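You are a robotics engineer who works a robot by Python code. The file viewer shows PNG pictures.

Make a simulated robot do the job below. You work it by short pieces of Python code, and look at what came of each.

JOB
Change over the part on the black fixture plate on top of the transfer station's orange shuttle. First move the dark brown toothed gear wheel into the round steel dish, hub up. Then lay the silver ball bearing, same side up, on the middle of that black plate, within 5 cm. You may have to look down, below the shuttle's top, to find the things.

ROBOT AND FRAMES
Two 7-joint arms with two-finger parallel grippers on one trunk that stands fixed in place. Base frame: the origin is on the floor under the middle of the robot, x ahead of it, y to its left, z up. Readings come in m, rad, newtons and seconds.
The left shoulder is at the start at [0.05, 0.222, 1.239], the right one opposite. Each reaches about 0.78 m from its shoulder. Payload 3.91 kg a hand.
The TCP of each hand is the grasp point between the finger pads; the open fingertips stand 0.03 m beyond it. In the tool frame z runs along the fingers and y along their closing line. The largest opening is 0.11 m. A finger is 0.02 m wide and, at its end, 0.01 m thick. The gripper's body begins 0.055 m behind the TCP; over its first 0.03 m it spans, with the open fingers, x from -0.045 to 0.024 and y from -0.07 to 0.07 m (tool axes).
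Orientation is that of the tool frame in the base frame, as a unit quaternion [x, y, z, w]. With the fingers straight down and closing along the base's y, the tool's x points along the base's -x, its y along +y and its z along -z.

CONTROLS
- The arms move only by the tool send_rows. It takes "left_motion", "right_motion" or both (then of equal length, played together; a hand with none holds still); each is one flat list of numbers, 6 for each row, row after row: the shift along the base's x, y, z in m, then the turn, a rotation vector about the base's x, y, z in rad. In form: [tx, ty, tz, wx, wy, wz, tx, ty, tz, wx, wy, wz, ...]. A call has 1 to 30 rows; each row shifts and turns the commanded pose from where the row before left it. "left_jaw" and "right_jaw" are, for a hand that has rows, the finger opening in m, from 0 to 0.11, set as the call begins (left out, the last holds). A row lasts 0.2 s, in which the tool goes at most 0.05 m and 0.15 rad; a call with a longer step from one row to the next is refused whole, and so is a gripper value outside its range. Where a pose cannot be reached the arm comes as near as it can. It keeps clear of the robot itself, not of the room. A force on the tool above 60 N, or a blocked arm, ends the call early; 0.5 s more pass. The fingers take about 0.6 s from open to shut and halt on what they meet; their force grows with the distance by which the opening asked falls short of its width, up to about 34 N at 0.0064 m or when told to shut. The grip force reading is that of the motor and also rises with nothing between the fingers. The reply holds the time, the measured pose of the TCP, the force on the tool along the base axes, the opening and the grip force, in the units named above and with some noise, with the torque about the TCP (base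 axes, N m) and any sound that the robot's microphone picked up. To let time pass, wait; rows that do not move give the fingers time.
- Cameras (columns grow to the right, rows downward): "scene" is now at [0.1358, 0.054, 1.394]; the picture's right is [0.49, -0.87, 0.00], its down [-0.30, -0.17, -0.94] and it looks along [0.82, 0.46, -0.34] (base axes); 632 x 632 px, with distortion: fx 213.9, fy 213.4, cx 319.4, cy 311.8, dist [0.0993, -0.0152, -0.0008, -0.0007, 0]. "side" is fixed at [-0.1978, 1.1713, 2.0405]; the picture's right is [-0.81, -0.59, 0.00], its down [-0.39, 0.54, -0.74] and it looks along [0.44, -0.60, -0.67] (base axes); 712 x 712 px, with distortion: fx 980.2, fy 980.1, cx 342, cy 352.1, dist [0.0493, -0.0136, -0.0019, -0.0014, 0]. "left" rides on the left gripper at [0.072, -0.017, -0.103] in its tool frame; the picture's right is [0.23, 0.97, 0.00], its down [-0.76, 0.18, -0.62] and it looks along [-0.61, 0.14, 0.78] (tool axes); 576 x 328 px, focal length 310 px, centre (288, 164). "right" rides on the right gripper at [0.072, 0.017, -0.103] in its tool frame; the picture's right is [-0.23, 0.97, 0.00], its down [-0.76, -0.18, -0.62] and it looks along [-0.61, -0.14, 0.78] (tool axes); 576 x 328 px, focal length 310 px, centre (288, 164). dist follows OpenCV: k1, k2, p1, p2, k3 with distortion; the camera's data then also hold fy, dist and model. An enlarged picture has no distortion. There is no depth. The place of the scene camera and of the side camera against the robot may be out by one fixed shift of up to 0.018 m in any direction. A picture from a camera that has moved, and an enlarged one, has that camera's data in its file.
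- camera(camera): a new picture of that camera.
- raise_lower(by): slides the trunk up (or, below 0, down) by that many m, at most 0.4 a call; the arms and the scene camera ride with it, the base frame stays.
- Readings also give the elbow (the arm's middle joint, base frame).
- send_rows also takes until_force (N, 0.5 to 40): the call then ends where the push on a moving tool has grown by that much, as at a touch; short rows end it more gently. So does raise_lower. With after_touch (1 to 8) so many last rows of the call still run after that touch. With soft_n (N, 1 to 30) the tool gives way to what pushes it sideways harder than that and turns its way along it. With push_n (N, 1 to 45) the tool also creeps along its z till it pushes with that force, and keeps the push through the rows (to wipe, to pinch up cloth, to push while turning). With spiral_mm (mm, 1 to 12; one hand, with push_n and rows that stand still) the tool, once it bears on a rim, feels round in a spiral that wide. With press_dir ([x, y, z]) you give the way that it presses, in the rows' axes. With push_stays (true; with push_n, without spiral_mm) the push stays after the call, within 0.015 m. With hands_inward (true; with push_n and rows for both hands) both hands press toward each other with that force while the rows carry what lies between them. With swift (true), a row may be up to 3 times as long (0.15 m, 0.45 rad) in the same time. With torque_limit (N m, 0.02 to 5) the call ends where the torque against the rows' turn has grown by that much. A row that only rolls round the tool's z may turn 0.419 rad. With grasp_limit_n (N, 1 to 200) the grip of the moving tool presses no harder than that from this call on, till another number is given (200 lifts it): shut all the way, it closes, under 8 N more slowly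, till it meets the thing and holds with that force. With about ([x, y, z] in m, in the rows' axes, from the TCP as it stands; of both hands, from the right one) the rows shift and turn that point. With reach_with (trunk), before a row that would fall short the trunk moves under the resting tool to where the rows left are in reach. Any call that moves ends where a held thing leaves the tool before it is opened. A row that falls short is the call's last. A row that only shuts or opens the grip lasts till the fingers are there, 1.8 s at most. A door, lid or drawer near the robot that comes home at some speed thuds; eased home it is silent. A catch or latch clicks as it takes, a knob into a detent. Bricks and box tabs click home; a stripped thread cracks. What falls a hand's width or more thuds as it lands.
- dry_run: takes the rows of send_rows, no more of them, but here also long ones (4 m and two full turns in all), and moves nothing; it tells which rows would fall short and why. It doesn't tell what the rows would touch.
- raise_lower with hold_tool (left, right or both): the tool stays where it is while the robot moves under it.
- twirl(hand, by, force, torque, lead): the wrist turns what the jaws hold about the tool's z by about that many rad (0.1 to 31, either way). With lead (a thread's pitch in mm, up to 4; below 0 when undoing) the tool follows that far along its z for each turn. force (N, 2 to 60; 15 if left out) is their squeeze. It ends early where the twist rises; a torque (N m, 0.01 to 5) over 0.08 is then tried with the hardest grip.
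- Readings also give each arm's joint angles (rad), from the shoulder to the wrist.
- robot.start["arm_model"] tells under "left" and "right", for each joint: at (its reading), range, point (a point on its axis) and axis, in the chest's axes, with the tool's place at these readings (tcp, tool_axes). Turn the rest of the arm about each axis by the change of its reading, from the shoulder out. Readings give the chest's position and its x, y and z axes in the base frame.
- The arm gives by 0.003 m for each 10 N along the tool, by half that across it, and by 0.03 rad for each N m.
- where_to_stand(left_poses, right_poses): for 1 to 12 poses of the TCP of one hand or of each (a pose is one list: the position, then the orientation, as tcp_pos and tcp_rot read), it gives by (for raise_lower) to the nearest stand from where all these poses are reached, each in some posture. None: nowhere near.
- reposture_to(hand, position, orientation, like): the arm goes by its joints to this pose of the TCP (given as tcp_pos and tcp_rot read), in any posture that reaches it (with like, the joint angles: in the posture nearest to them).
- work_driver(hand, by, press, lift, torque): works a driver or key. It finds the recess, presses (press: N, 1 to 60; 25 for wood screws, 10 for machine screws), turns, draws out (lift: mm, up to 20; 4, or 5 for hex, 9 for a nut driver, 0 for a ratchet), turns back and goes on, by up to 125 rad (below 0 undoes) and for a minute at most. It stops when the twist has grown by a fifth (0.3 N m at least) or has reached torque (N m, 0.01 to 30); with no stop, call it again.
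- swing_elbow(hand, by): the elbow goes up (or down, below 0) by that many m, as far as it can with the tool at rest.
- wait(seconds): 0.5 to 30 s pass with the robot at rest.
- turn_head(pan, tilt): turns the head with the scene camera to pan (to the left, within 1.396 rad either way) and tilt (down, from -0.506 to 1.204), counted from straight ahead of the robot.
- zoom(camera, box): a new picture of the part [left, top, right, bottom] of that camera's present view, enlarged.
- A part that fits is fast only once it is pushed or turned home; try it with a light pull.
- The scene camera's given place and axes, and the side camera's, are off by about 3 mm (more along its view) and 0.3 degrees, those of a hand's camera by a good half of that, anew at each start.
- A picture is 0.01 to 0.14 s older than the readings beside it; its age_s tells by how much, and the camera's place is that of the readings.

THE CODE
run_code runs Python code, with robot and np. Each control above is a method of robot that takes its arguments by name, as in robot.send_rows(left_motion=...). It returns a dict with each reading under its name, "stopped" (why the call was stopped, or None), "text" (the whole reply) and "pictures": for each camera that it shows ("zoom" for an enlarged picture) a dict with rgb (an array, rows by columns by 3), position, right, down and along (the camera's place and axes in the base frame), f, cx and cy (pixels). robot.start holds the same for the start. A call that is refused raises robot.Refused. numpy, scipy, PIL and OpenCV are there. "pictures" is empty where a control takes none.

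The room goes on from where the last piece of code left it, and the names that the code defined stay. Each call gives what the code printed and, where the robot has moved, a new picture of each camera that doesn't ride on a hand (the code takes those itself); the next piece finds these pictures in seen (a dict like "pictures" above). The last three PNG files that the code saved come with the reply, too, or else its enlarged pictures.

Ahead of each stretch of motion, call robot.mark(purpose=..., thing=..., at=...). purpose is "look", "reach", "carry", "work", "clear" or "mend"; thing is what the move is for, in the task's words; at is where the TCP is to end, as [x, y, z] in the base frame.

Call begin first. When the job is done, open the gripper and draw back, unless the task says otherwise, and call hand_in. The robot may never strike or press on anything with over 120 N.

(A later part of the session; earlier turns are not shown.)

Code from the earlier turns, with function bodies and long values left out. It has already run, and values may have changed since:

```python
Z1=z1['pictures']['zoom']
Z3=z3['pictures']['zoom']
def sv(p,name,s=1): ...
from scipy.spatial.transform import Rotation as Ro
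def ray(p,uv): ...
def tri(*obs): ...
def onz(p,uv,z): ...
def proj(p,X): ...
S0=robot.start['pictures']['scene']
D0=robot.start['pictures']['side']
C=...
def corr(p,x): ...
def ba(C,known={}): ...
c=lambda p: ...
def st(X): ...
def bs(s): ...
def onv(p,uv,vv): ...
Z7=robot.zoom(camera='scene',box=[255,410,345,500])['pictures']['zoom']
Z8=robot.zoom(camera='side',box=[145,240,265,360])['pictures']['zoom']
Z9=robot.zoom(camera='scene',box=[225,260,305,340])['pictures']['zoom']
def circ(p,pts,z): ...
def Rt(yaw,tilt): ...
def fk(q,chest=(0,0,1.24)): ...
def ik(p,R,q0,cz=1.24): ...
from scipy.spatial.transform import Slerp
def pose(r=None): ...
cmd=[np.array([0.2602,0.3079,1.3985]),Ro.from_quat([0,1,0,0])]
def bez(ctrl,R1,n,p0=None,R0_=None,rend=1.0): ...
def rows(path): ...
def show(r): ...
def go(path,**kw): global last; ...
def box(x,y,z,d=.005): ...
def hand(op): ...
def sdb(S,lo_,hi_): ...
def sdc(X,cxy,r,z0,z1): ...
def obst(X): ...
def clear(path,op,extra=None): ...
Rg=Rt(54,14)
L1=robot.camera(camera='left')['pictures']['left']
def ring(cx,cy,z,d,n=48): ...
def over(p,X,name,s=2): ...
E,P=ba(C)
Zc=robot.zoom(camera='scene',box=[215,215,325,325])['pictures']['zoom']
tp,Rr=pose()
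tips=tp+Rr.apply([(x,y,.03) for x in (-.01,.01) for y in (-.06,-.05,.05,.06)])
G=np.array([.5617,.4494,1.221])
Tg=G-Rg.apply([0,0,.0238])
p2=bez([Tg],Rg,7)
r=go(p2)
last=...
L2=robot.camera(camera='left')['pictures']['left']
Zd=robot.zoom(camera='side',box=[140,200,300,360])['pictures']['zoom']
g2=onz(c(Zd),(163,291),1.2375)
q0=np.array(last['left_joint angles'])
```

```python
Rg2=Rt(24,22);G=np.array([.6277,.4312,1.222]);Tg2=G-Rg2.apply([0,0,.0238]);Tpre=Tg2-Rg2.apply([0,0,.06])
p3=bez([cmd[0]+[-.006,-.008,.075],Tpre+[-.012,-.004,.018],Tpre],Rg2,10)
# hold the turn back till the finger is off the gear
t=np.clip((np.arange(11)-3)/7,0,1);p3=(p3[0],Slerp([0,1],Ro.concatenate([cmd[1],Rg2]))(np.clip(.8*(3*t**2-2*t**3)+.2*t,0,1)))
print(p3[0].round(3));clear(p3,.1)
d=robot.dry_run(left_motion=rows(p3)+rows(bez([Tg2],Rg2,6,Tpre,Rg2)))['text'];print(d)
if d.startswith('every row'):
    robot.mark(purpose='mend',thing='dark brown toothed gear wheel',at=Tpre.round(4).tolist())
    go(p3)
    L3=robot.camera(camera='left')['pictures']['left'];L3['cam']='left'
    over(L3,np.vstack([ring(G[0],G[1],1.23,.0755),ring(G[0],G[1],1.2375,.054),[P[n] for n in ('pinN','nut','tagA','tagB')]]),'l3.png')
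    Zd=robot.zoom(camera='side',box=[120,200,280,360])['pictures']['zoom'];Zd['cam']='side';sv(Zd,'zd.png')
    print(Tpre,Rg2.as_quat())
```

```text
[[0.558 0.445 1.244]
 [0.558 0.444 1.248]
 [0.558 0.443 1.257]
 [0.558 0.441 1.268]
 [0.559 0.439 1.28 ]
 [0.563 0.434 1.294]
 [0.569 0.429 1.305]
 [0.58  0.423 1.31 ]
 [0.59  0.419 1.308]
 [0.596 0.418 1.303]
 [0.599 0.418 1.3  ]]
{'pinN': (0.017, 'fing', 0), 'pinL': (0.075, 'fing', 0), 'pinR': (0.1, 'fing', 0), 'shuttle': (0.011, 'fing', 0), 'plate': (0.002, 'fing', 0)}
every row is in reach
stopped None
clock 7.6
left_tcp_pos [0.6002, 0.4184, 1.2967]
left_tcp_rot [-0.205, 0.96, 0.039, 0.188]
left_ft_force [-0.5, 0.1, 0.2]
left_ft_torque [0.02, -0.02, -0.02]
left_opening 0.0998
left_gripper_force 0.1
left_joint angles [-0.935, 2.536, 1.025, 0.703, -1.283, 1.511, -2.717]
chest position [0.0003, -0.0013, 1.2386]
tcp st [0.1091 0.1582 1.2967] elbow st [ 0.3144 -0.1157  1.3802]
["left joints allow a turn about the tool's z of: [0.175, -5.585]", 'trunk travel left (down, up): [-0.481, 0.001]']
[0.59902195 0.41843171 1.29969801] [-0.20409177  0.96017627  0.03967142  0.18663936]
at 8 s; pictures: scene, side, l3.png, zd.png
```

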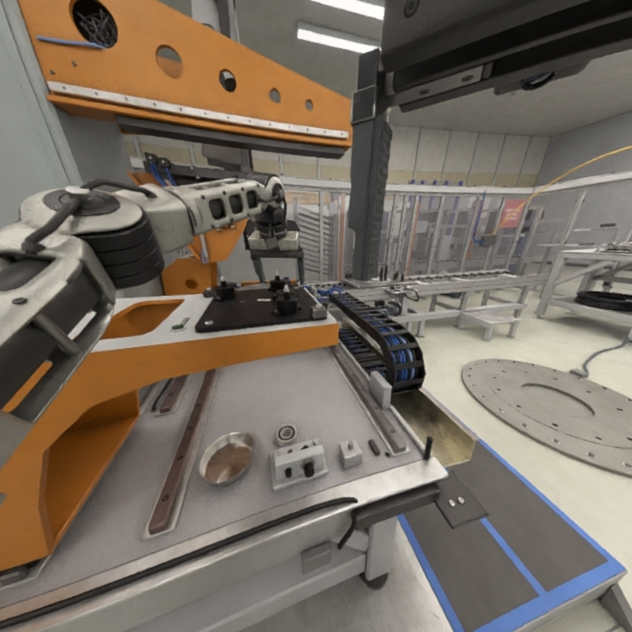

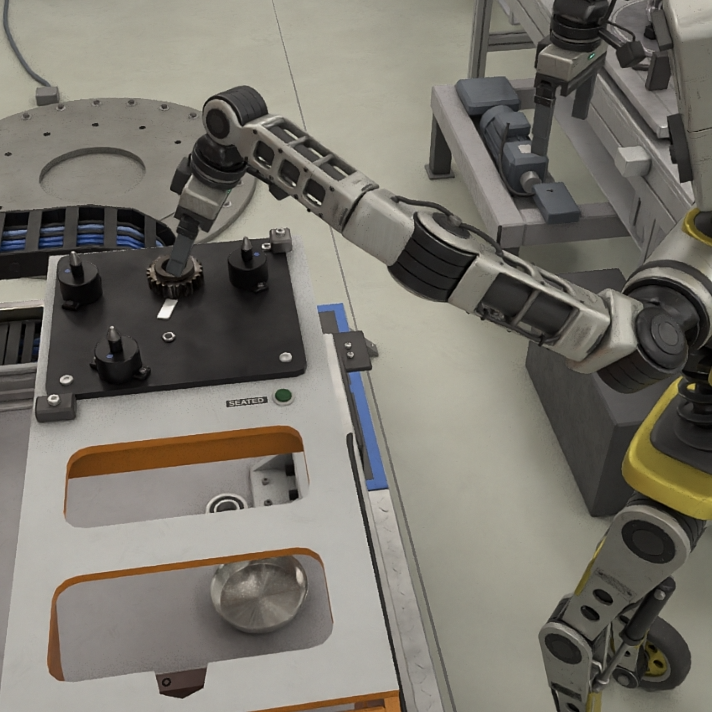

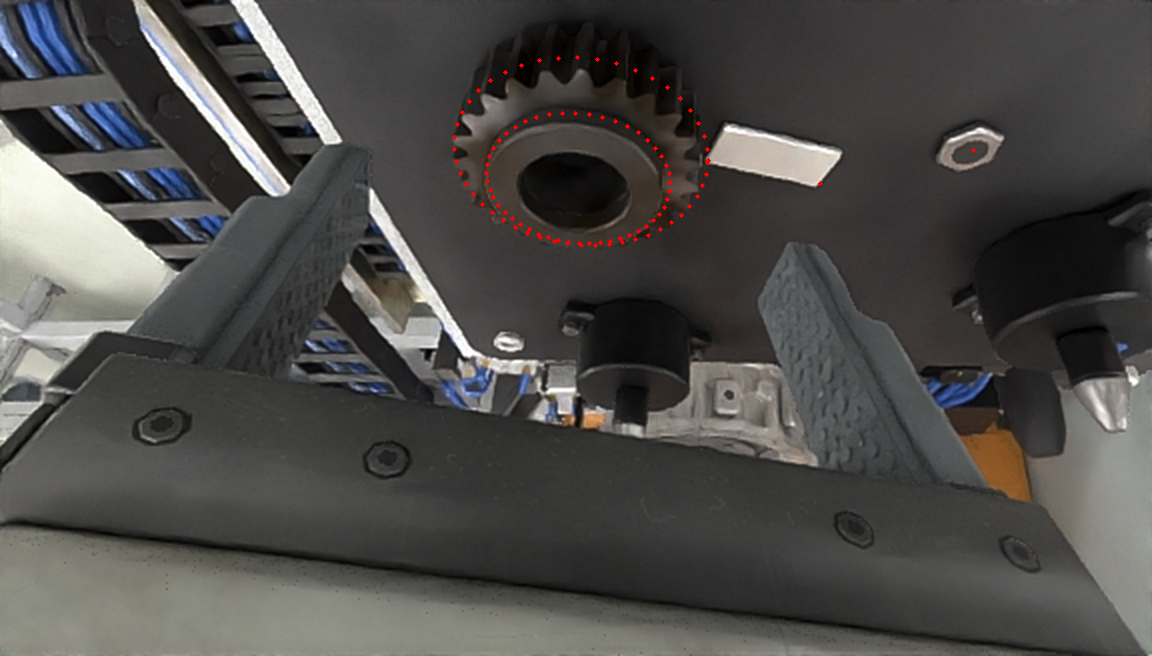

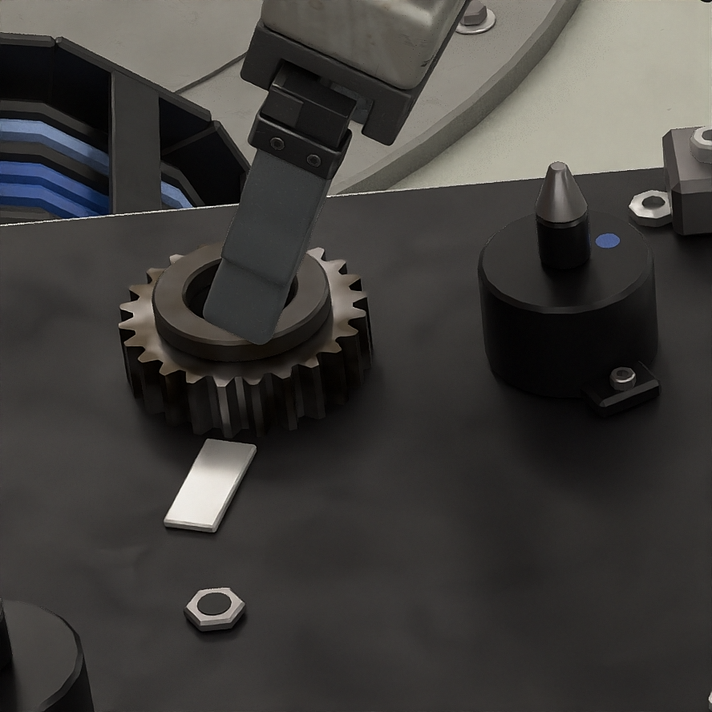

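```python
ga=onz(c(L3),(573/2,190/2),1.2375);gb=circ(c(Zd),[(119,325),(139,361),(191,382),(238,386),(311,372),(366,317),(346,259),(149,270)],1.230)
print(ga,gb,onz(c(L3),(969/2,152/2),1.2139),P['nut'],tri((c(L3),(573/2,190/2)),(c(Zd),(241,288))))
G=np.r_[(ga[:2]+gb[0])/2,1.222];Tg2=G-Rg2.apply([0,0,.024]);print(G,Tg2)
assert np.linalg.norm(ga[:2]-gb[0])<.005
cmd[0]=pose()[0]
p4=bez([Tg2],Rg2,7);clear(p4,.1)
robot.mark(purpose='reach',thing='dark brown toothed gear wheel',at=Tg2.round(4).tolist())
r=go(p4,until_force=8)
L4=robot.camera(camera='left')['pictures']['left'];L4['cam']='left';sv(L4,'l4.png',2)
Zd=robot.zoom(camera='side',box=[120,200,280,360])['pictures']['zoom'];Zd['cam']='side';sv(Zd,'zd.png')
```

```text
[0.63   0.4312 1.2375] (array([0.6301, 0.4325]), np.float64(0.0766), array([ 0.    ,  0.0003, -0.0005, -0.0003,  0.0008, -0.0005,  0.0002,
       -0.    ])) [0.5573 0.5257 1.2139] [0.5561985  0.52596569 1.21388852] (array([0.6311, 0.4317, 1.237 ]), [0.0005, 0.0005])
[0.63005 0.43185 1.222  ] [0.62183672 0.42819321 1.24425241]
{'pinN': (0.021, 'cam', 7), 'pinL': (0.078, 'fing', 7), 'pinR': (0.062, 'fing', 7), 'shuttle': (0.011, 'fing', 7), 'plate': (0.002, 'fing', 7)}
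stopped None
clock 10.4
left_tcp_pos [0.622, 0.4272, 1.2456]
left_tcp_rot [-0.204, 0.96, 0.039, 0.187]
left_ft_force [0.2, 0.4, -0.4]
left_ft_torque [0.01, -0.03, -0.01]
left_opening 0.0998
left_gripper_force 0.2
left_joint angles [-1.044, 2.541, 1.005, 0.667, -1.265, 1.407, -2.737]
chest position [0.0005, -0.0013, 1.2386]
tcp st [0.1002 0.18   1.2456] elbow st [ 0.3081 -0.1014  1.3582]
["left joints allow a turn about the tool's z of: [0.175, -5.76]", 'trunk travel left (down, up): [-0.481, 0.001]']
at 10 s; pictures: scene, side, l4.png, zd.png
```

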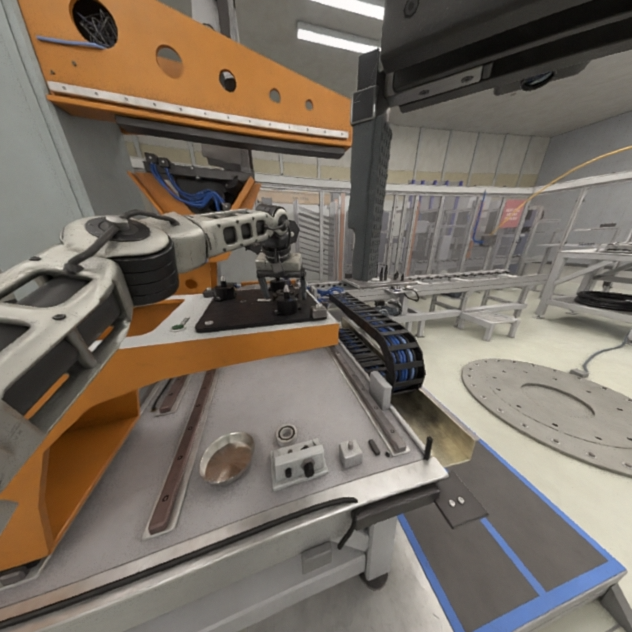

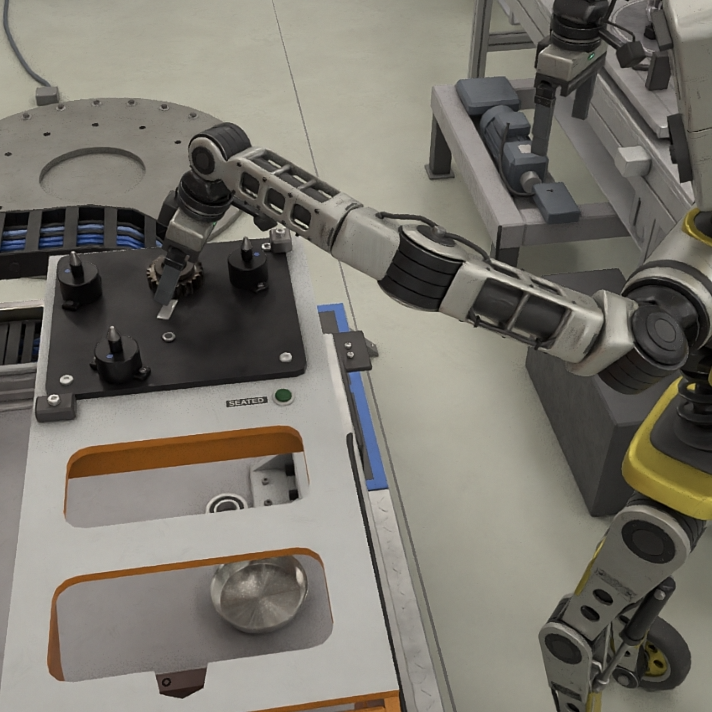

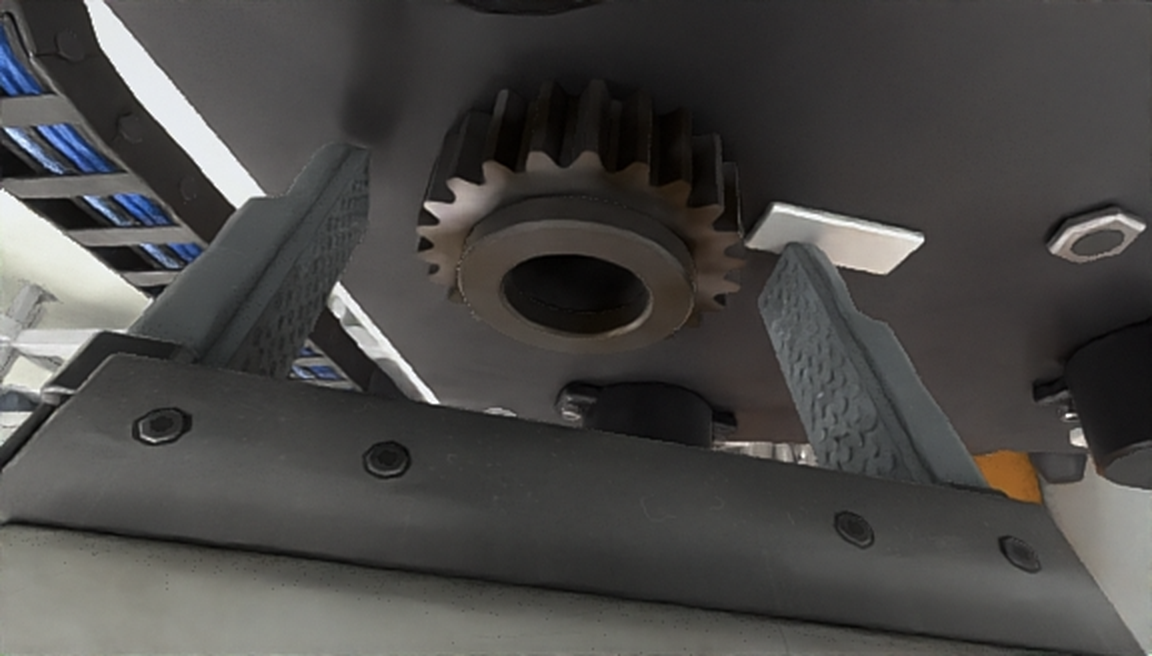

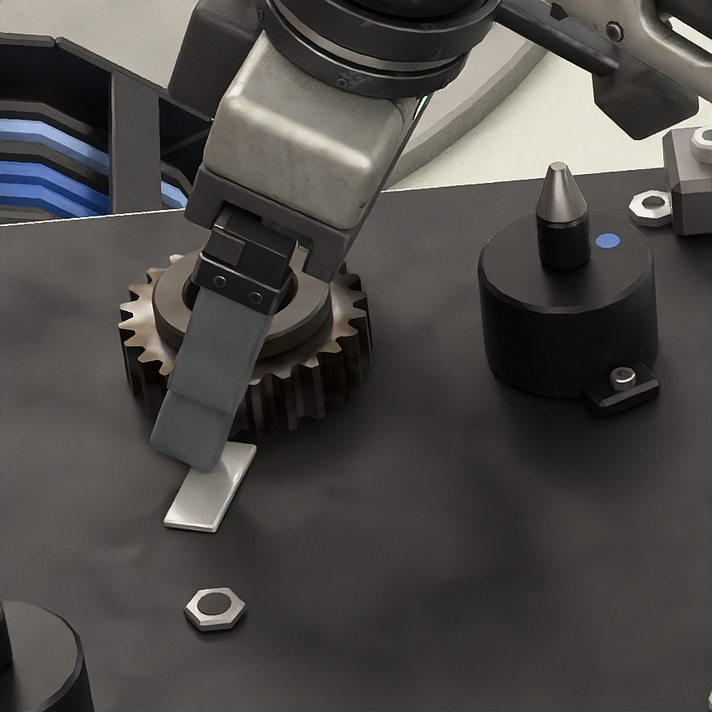

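```python
last=robot.send_rows(left_motion=[0]*6,left_jaw=0.0);show(last)
Tgrasp=pose()
L5=robot.camera(camera='left')['pictures']['left'];L5['cam']='left';sv(L5,'l5.png',2)
Ze=robot.zoom(camera='side',box=[432,432,712,712])['pictures']['zoom'];Ze['cam']='side';sv(Ze,'ze.png')
def ony(p,uv,y):
    o,d=ray(p,uv);return (o+d*(y-o[1])/d[1]).round(3)
for y in (.1,.15,.2,.25): print(y,'hip',ony(c(D0),(649,539),y),'knee',ony(c(D0),(563,648),y),'wheel',ony(c(D0),(655,668),y),ony(c(D0),(655,668),-y))
print('caster',st(onz(c(S0),(374,584),0)),'leg top',st(onv(c(S0),(380,520),-.05)))
```

```text
stopped None
clock 11.4
left_tcp_pos [0.6214, 0.4277, 1.2464]
left_tcp_rot [-0.205, 0.96, 0.039, 0.187]
left_ft_force [-0.1, 0.7, -0.1]
left_ft_torque [-0.01, 0.06, 0.0]
left_opening 0.0752
left_gripper_force 33.7
left_joint angles [-1.042, 2.541, 1.004, 0.667, -1.265, 1.407, -2.737]
chest position [0.0004, -0.0013, 1.2386]
tcp st [0.1009 0.1799 1.2464] elbow st [ 0.3065 -0.0999  1.359 ]
["left joints allow a turn about the tool's z of: [0.175, -5.76]", 'trunk travel left (down, up): [-0.481, 0.001]']
0.1 hip [-0.013  0.1    0.783] knee [0.071 0.1   0.383] wheel [-0.091  0.1    0.478] [-0.072 -0.1    0.183]
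0.15 hip [-0.021  0.15   0.842] knee [0.058 0.15  0.461] wheel [-0.095  0.15   0.551] [-0.068 -0.15   0.11 ]
0.2 hip [-0.03   0.2    0.901] knee [0.046 0.2   0.539] wheel [-0.1    0.2    0.625] [-0.063 -0.2    0.036]
0.25 hip [-0.038  0.25   0.96 ] knee [0.034 0.25  0.617] wheel [-0.105  0.25   0.699] [-0.059 -0.25  -0.037]
caster [-0.1926  0.0256  0.    ] leg top [-0.1318 -0.05    0.5534]
at 11 s; pictures: scene, side, l5.png, ze.png
```

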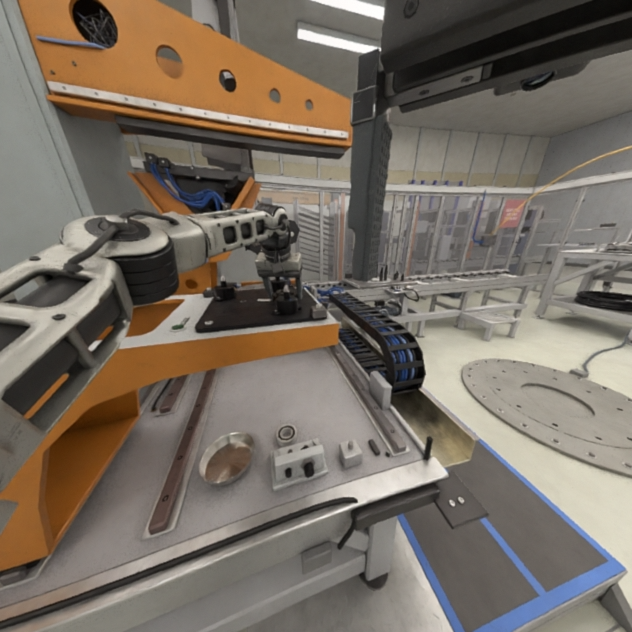

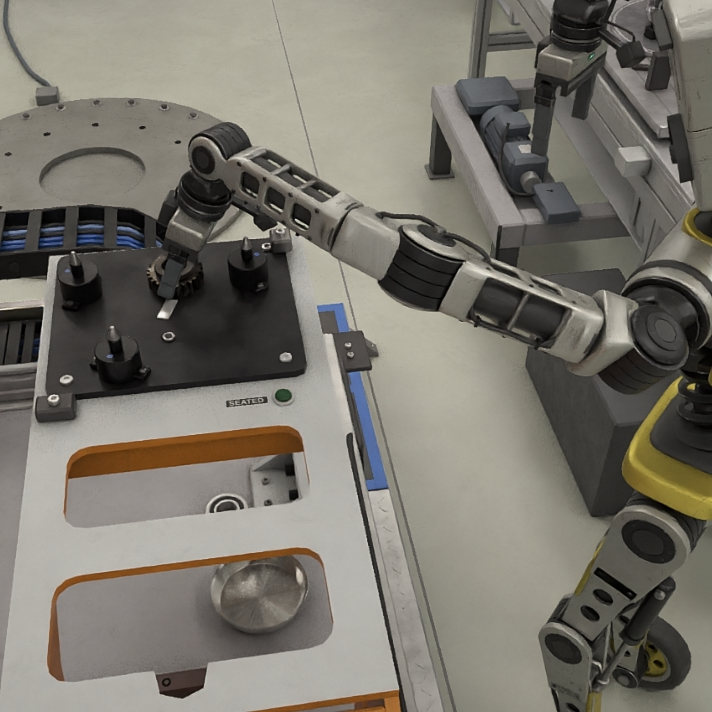

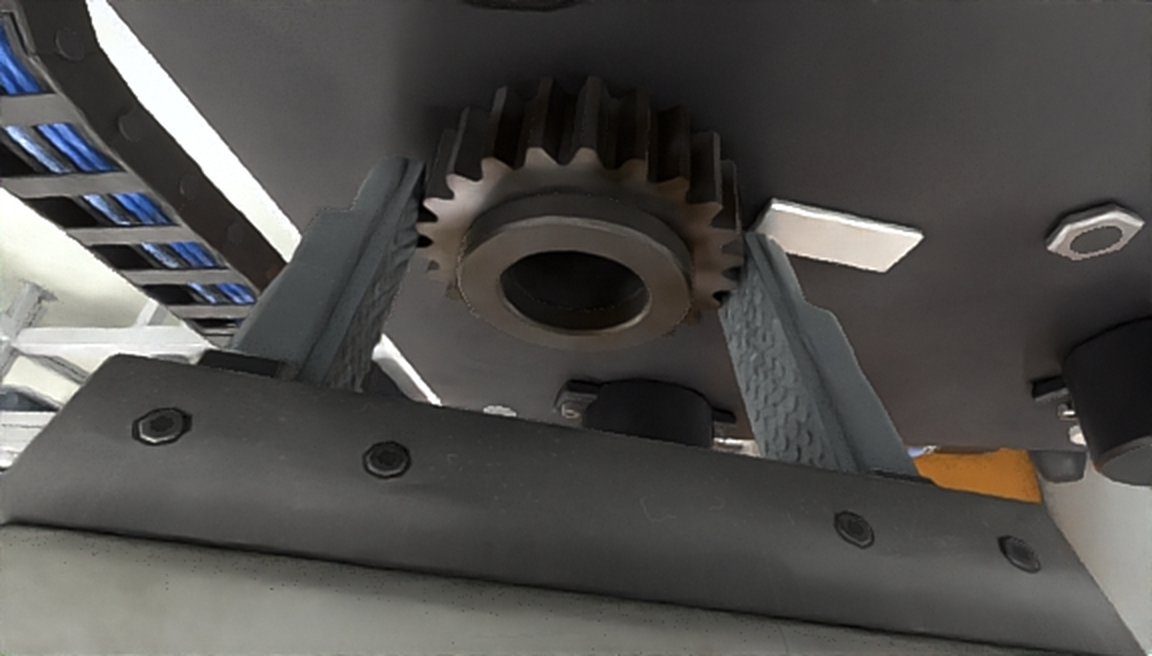

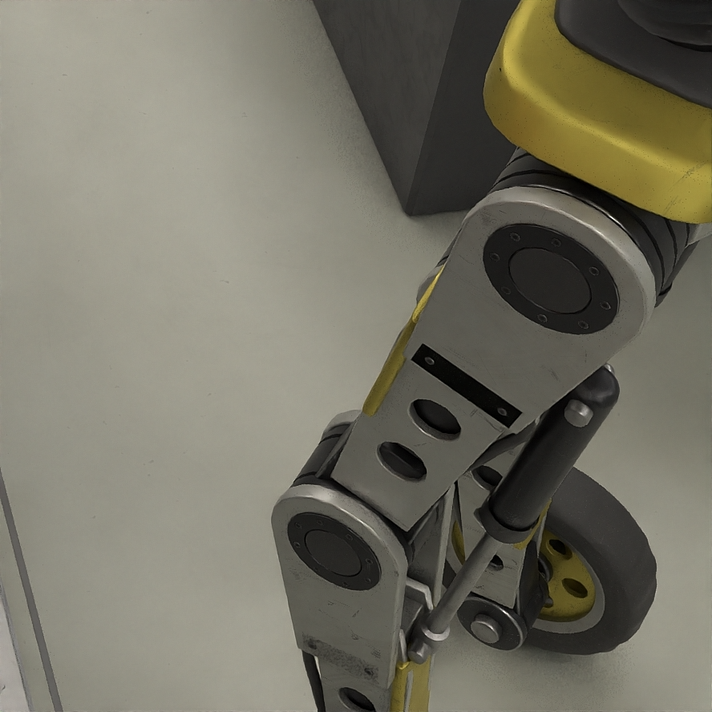

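```python
cmd[0]=pose()[0]
gl=Tgrasp[1].inv().apply(np.vstack([ring(G[0],G[1],z,.076,24) for z in (1.2105,1.231)])-Tgrasp[0])
Rc=Rt(40,22);Tout=bs([.235,-.125,1.305])
p5=bez([cmd[0]+[-.022,-.005,.095],bs([.19,.16,1.335]),bs([.23,.03,1.325]),Tout],Rc,17)
print(np.array([st(x) for x in p5[0]]));clear(p5,.076,gl)
def simarm(path,cz,q=None):
    q=np.array(last['left_joint angles']) if q is None else q
    for i,(p,R) in enumerate(zip(*path)):
        q,e=ik(p,R,q,cz);pts=fk(q,(0,0,cz))[2]
        if i%3==0 or i==len(path[0])-1 or e>.05: print(i,q.round(2),round(e,3),'elbow',st(pts[3]),'wrist',st(pts[5]))
    return q
q=simarm(p5,1.24)
d=robot.dry_run(left_motion=rows(p5))['text'];print(d)
```

```text
[[ 0.1009  0.1799  1.2464]
 [ 0.1021  0.1783  1.2539]
 [ 0.105   0.1756  1.2668]
 [ 0.1114  0.1714  1.2835]
 [ 0.1233  0.1644  1.3014]
 [ 0.1411  0.1522  1.3159]
 [ 0.1611  0.1333  1.324 ]
 [ 0.1794  0.1088  1.3268]
 [ 0.1946  0.0808  1.3265]
 [ 0.2066  0.0509  1.3245]
 [ 0.2158  0.0205  1.3218]
 [ 0.2226 -0.0093  1.3187]
 [ 0.2274 -0.0375  1.3156]
 [ 0.2307 -0.0632  1.3126]
 [ 0.2328 -0.0857  1.3099]
 [ 0.2341 -0.104   1.3077]
 [ 0.2347 -0.1173  1.306 ]
 [ 0.235  -0.125   1.305 ]]
{'pinN': (0.017, 'load', 2), 'pinL': (0.09, 'fing', 0), 'pinR': (0.047, 'load', 0), 'shuttle': (0.008, 'load', 0), 'plate': (-0.001, 'load', 0)}
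0 [-1.04  2.54  1.    0.67 -1.26  1.41 -2.74] 0.0 elbow [ 0.3066 -0.1028  1.3594] wrist [0.1258 0.1132 1.4226]
3 [-0.98  2.55  1.    0.64 -1.27  1.49 -2.74] 0.0 elbow [ 0.3086 -0.11    1.3752] wrist [0.1344 0.104  1.4597]
6 [-0.75  2.38  0.96  0.97 -1.32  1.58 -2.57] 0.0 elbow [ 0.3771 -0.1206  1.3989] wrist [0.1803 0.0647 1.5001]
9 [-0.49  2.15  0.94  1.48 -1.38  1.7  -2.25] 0.0 elbow [ 0.4601 -0.1368  1.3898] wrist [ 0.2211 -0.0188  1.5007]
12 [-0.33  2.03  0.95  1.86 -1.33  1.83 -1.93] 0.0 elbow [ 0.4984 -0.1488  1.3755] wrist [ 0.2374 -0.108   1.4917]
15 [-0.24  2.02  0.99  2.07 -1.21  1.89 -1.67] 0.0 elbow [ 0.5085 -0.1571  1.3777] wrist [ 0.2407 -0.1748  1.4838]
17 [-0.22  2.03  1.    2.13 -1.16  1.89 -1.59] 0.0 elbow [ 0.5092 -0.1603  1.3819] wrist [ 0.2405 -0.196   1.4812]
every row is in reach
at 11 s; pictures: scene, side
```

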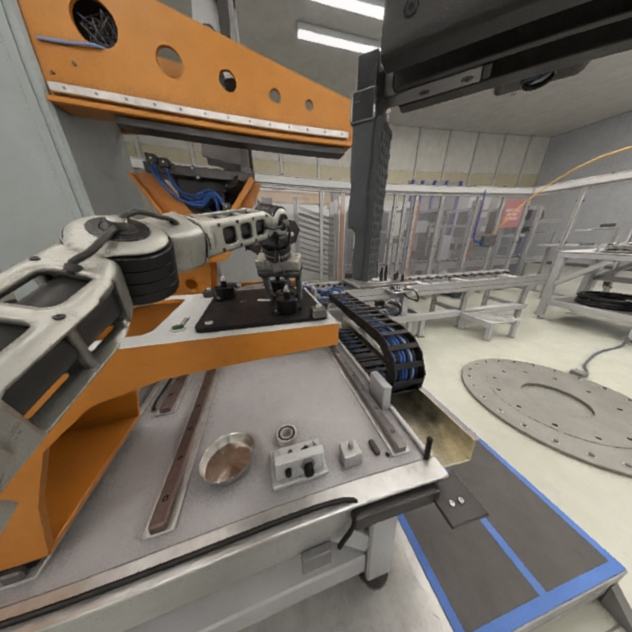

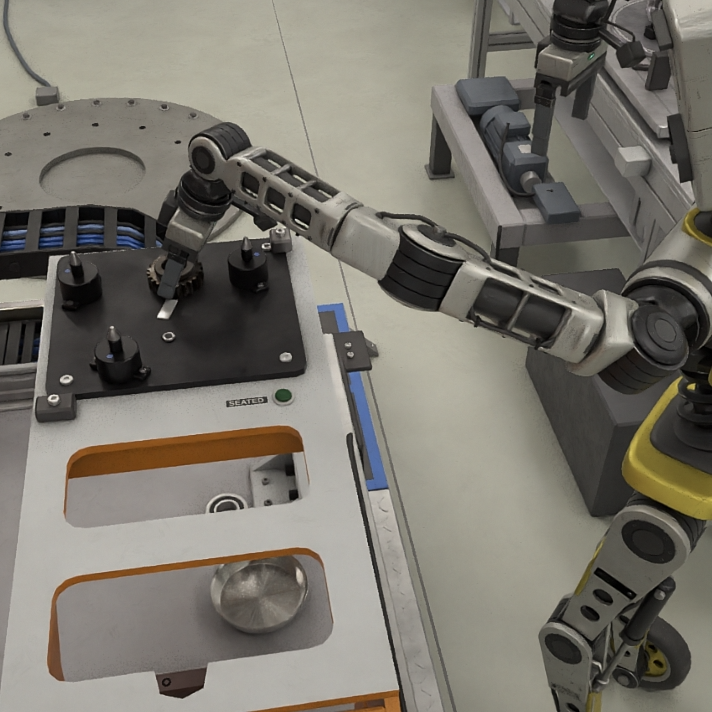

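```python
Dish=np.array([.4372,.5238,.728]);Rd=Rt(48,22)
Tdish=Dish+[0,0,.0122]-Rd.apply([0,0,.026])
robot.mark(purpose='carry',thing='gear wheel into the round steel dish',at=Tdish.round(4).tolist())
go(p5)
L6=robot.camera(camera='left')['pictures']['left'];L6['cam']='left';sv(L6,'l6.png',2)
Zf=robot.zoom(camera='side',box=[30,180,330,480])['pictures']['zoom'];Zf['cam']='side';sv(Zf,'zf.png',2)
print(last['right_tcp_pos'],last['right_elbow'])
```

```text
stopped None
clock 15.3
left_tcp_pos [0.3103, 0.3098, 1.3034]
left_tcp_rot [-0.336, 0.922, 0.065, 0.179]
left_ft_force [0.6, 0.0, -5.6]
left_ft_torque [-0.02, 0.06, 0.0]
left_opening 0.0752
left_gripper_force 33.9
left_joint angles [-0.07, 2.087, 0.817, 2.126, -1.121, 1.805, -1.634]
chest position [0.0007, -0.0009, 1.2382]
tcp st [ 0.2345 -0.1248  1.3034] elbow st [ 0.5171 -0.1786  1.398 ]
["left joints allow a turn about the tool's z of: [1.396, -4.887]", 'trunk travel left (down, up): [-0.481, 0.001]']
[0.2779, 0.0255, 1.399] [0.1975, -0.2353, 1.4982]
at 15 s; pictures: scene, side, l6.png, zf.png
```

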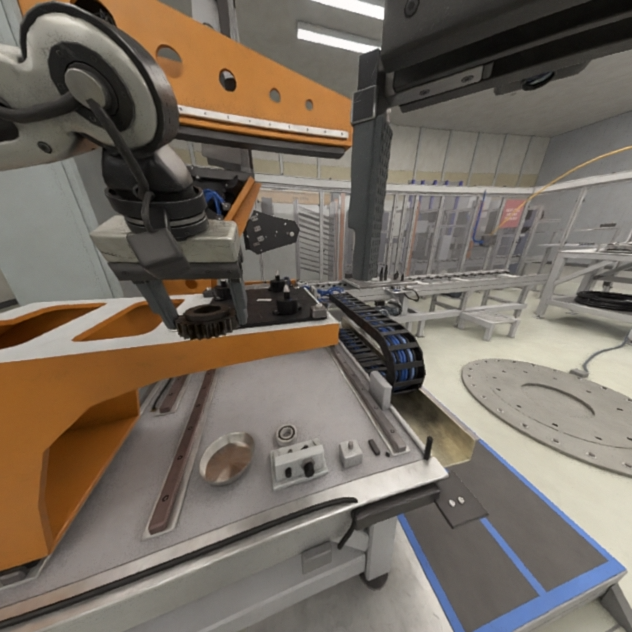

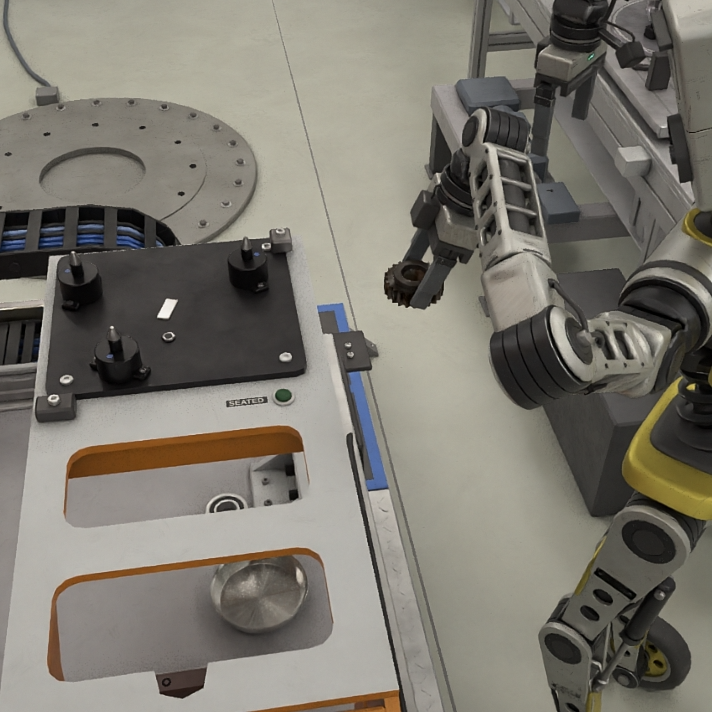

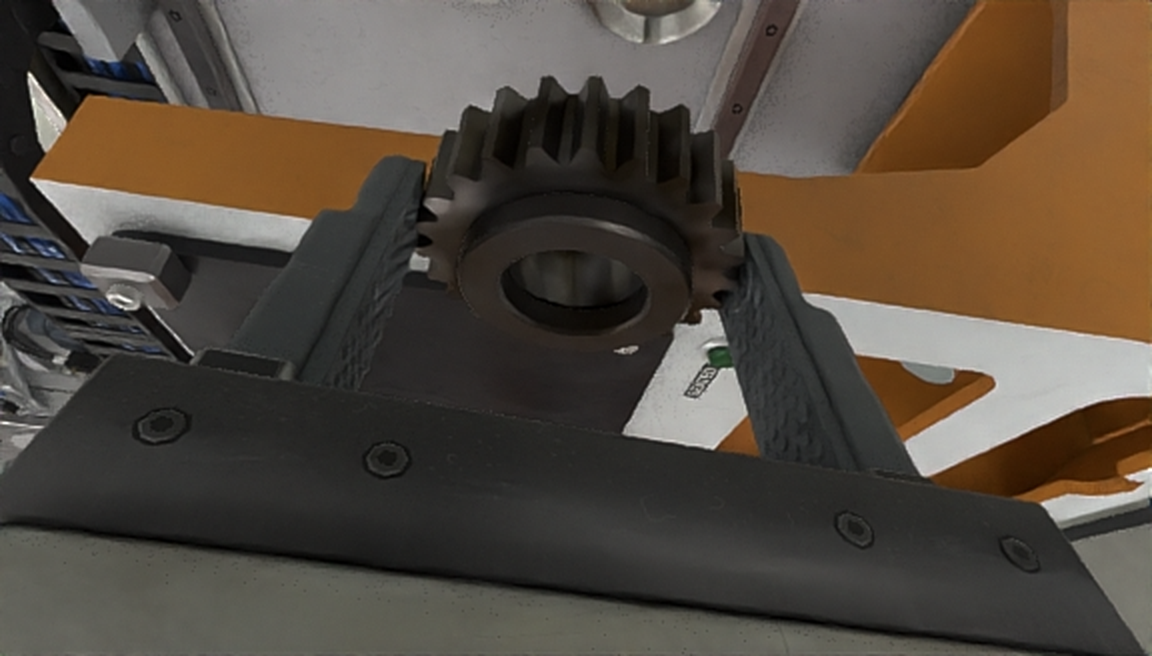

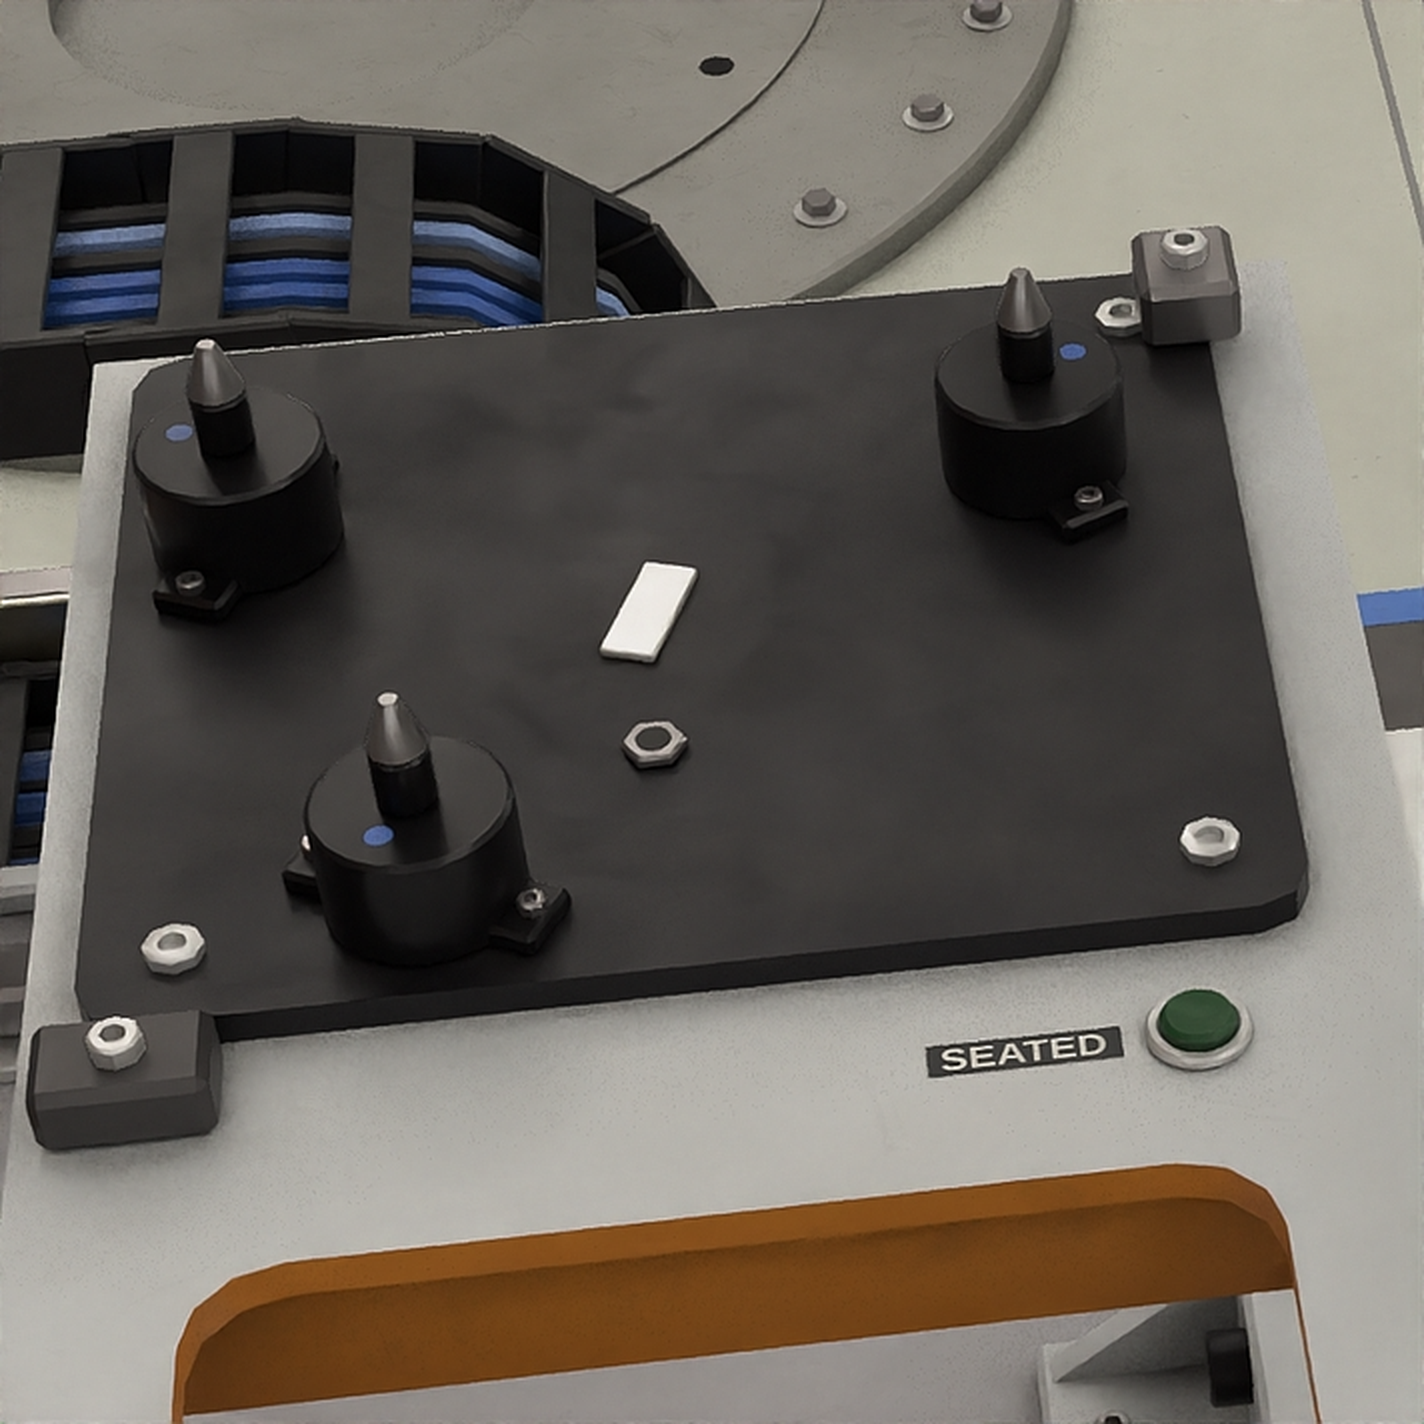

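```python
robot.mark(purpose='carry',thing='gear wheel into the round steel dish',at=Tdish.round(4).tolist())
last=robot.raise_lower(by=-0.38);show(last);cmd[0]=pose()[0]
L7=robot.camera(camera='left')['pictures']['left'];L7['cam']='left';sv(L7,'l7.png',2)
S7=robot.camera(camera='scene')['pictures']['scene'];S7['cam']='scene'
over(S7,np.vstack([ring(.4372,.5238,.761,.149),ring(.5903,.4276,.7383,.072)]),'s7.png')
```

```text
stopped None
clock 20.3
left_tcp_pos [0.3113, 0.3105, 0.9248]
left_tcp_rot [-0.334, 0.923, 0.065, 0.18]
left_ft_force [0.6, -0.2, -6.6]
left_ft_torque [-0.03, 0.02, 0.02]
left_opening 0.0752
left_gripper_force 33.7
left_joint angles [-0.073, 2.087, 0.824, 2.119, -1.119, 1.81, -1.635]
chest position [0.0005, 0.0005, 0.858]
tcp st [ 0.2343 -0.1236  0.9248] elbow st [ 0.5163 -0.1771  1.0176]
['trunk travel left (down, up): [-0.101, 0.381]']
at 20 s; pictures: scene, side, l7.png, s7.png
```

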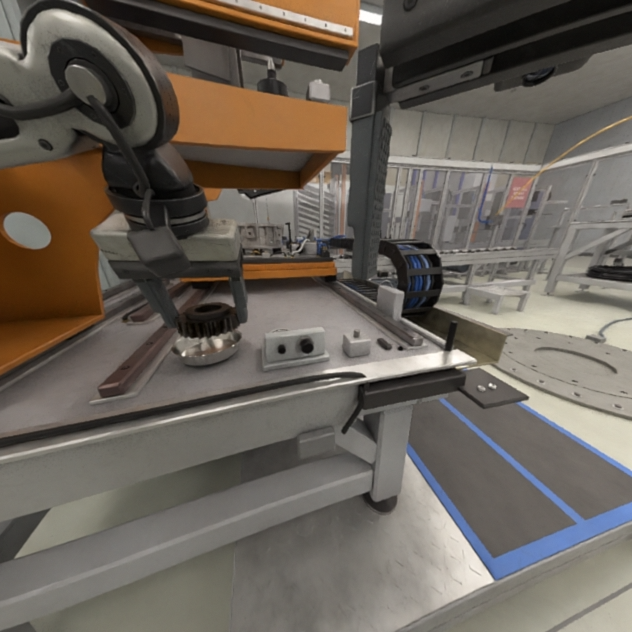

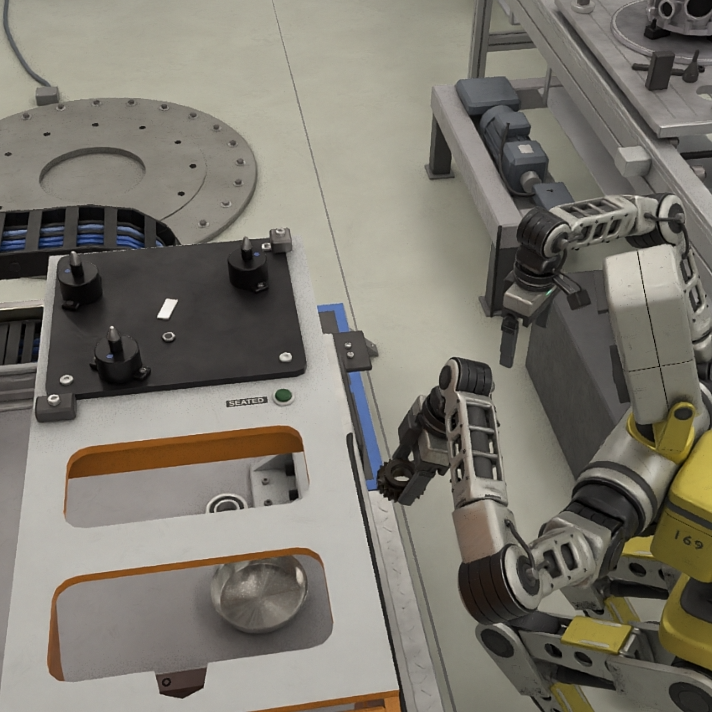

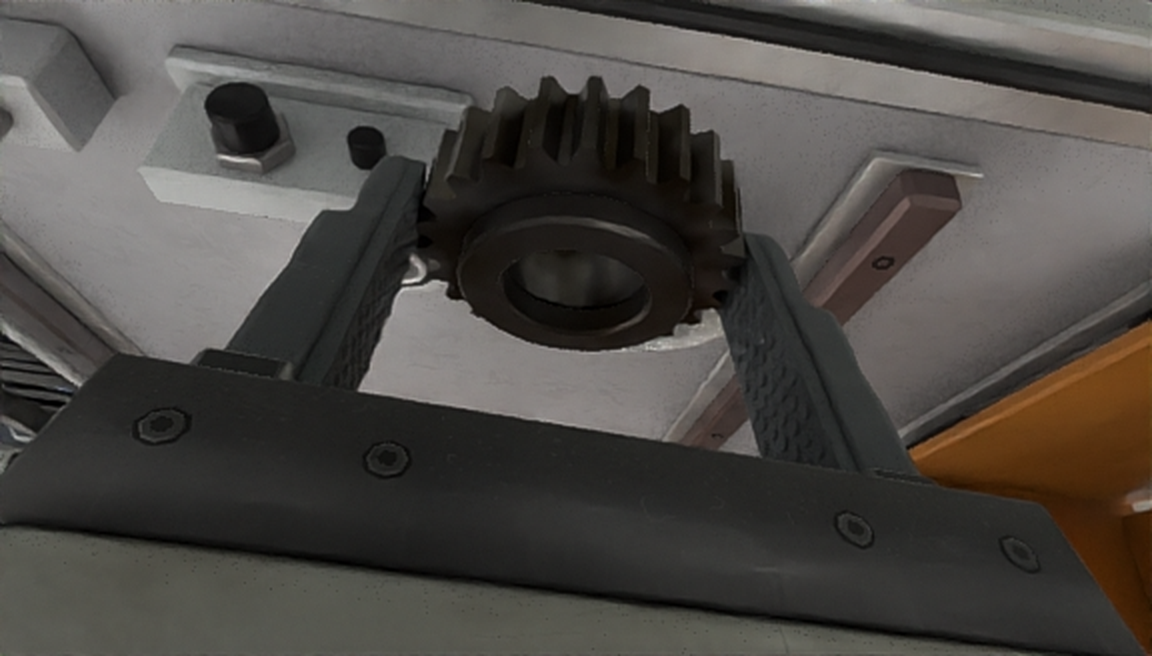

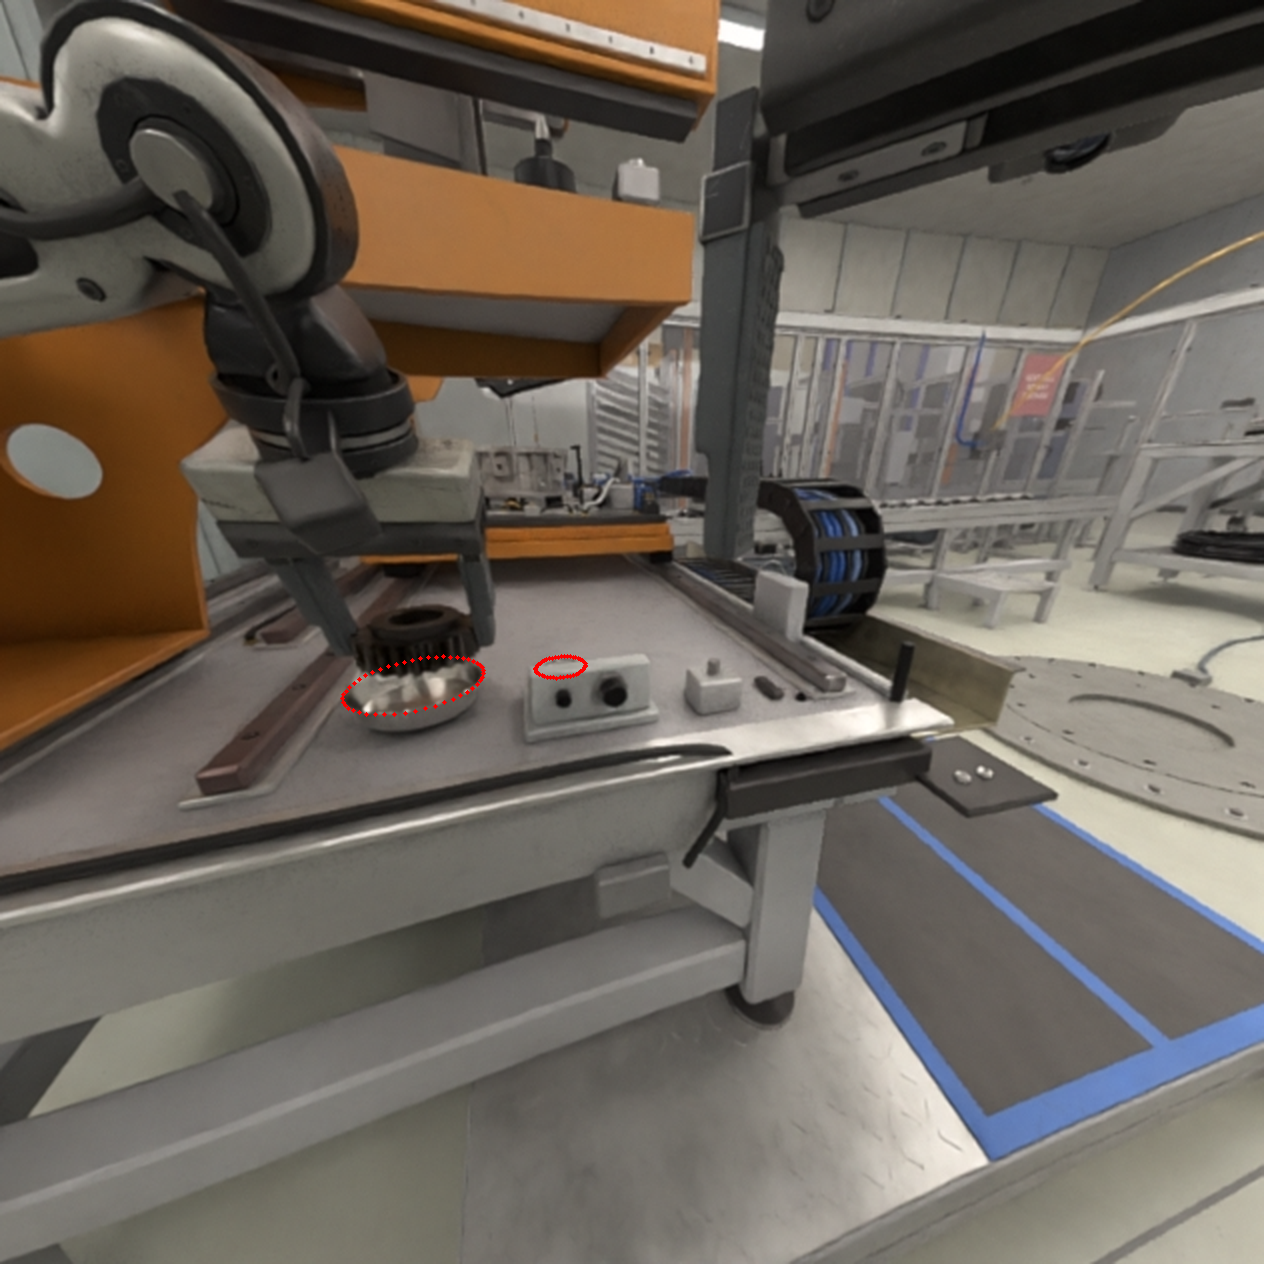

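```python
Zg=robot.zoom(camera='scene',box=[255,290,375,410])['pictures']['zoom'];Zg['cam']='scene';sv(Zg,'zg.png',2)
Zh=robot.zoom(camera='scene',box=[155,280,265,390])['pictures']['zoom'];Zh['cam']='scene'
over(Zh,np.vstack([ring(.4372,.5238,.761,.149),ring(.4372,.5238,.722,.13)]),'zh.png')
sv(Z7,'z7.png',2)
```

```text
at 20 s; pictures: zg.png, zh.png, z7.png
```

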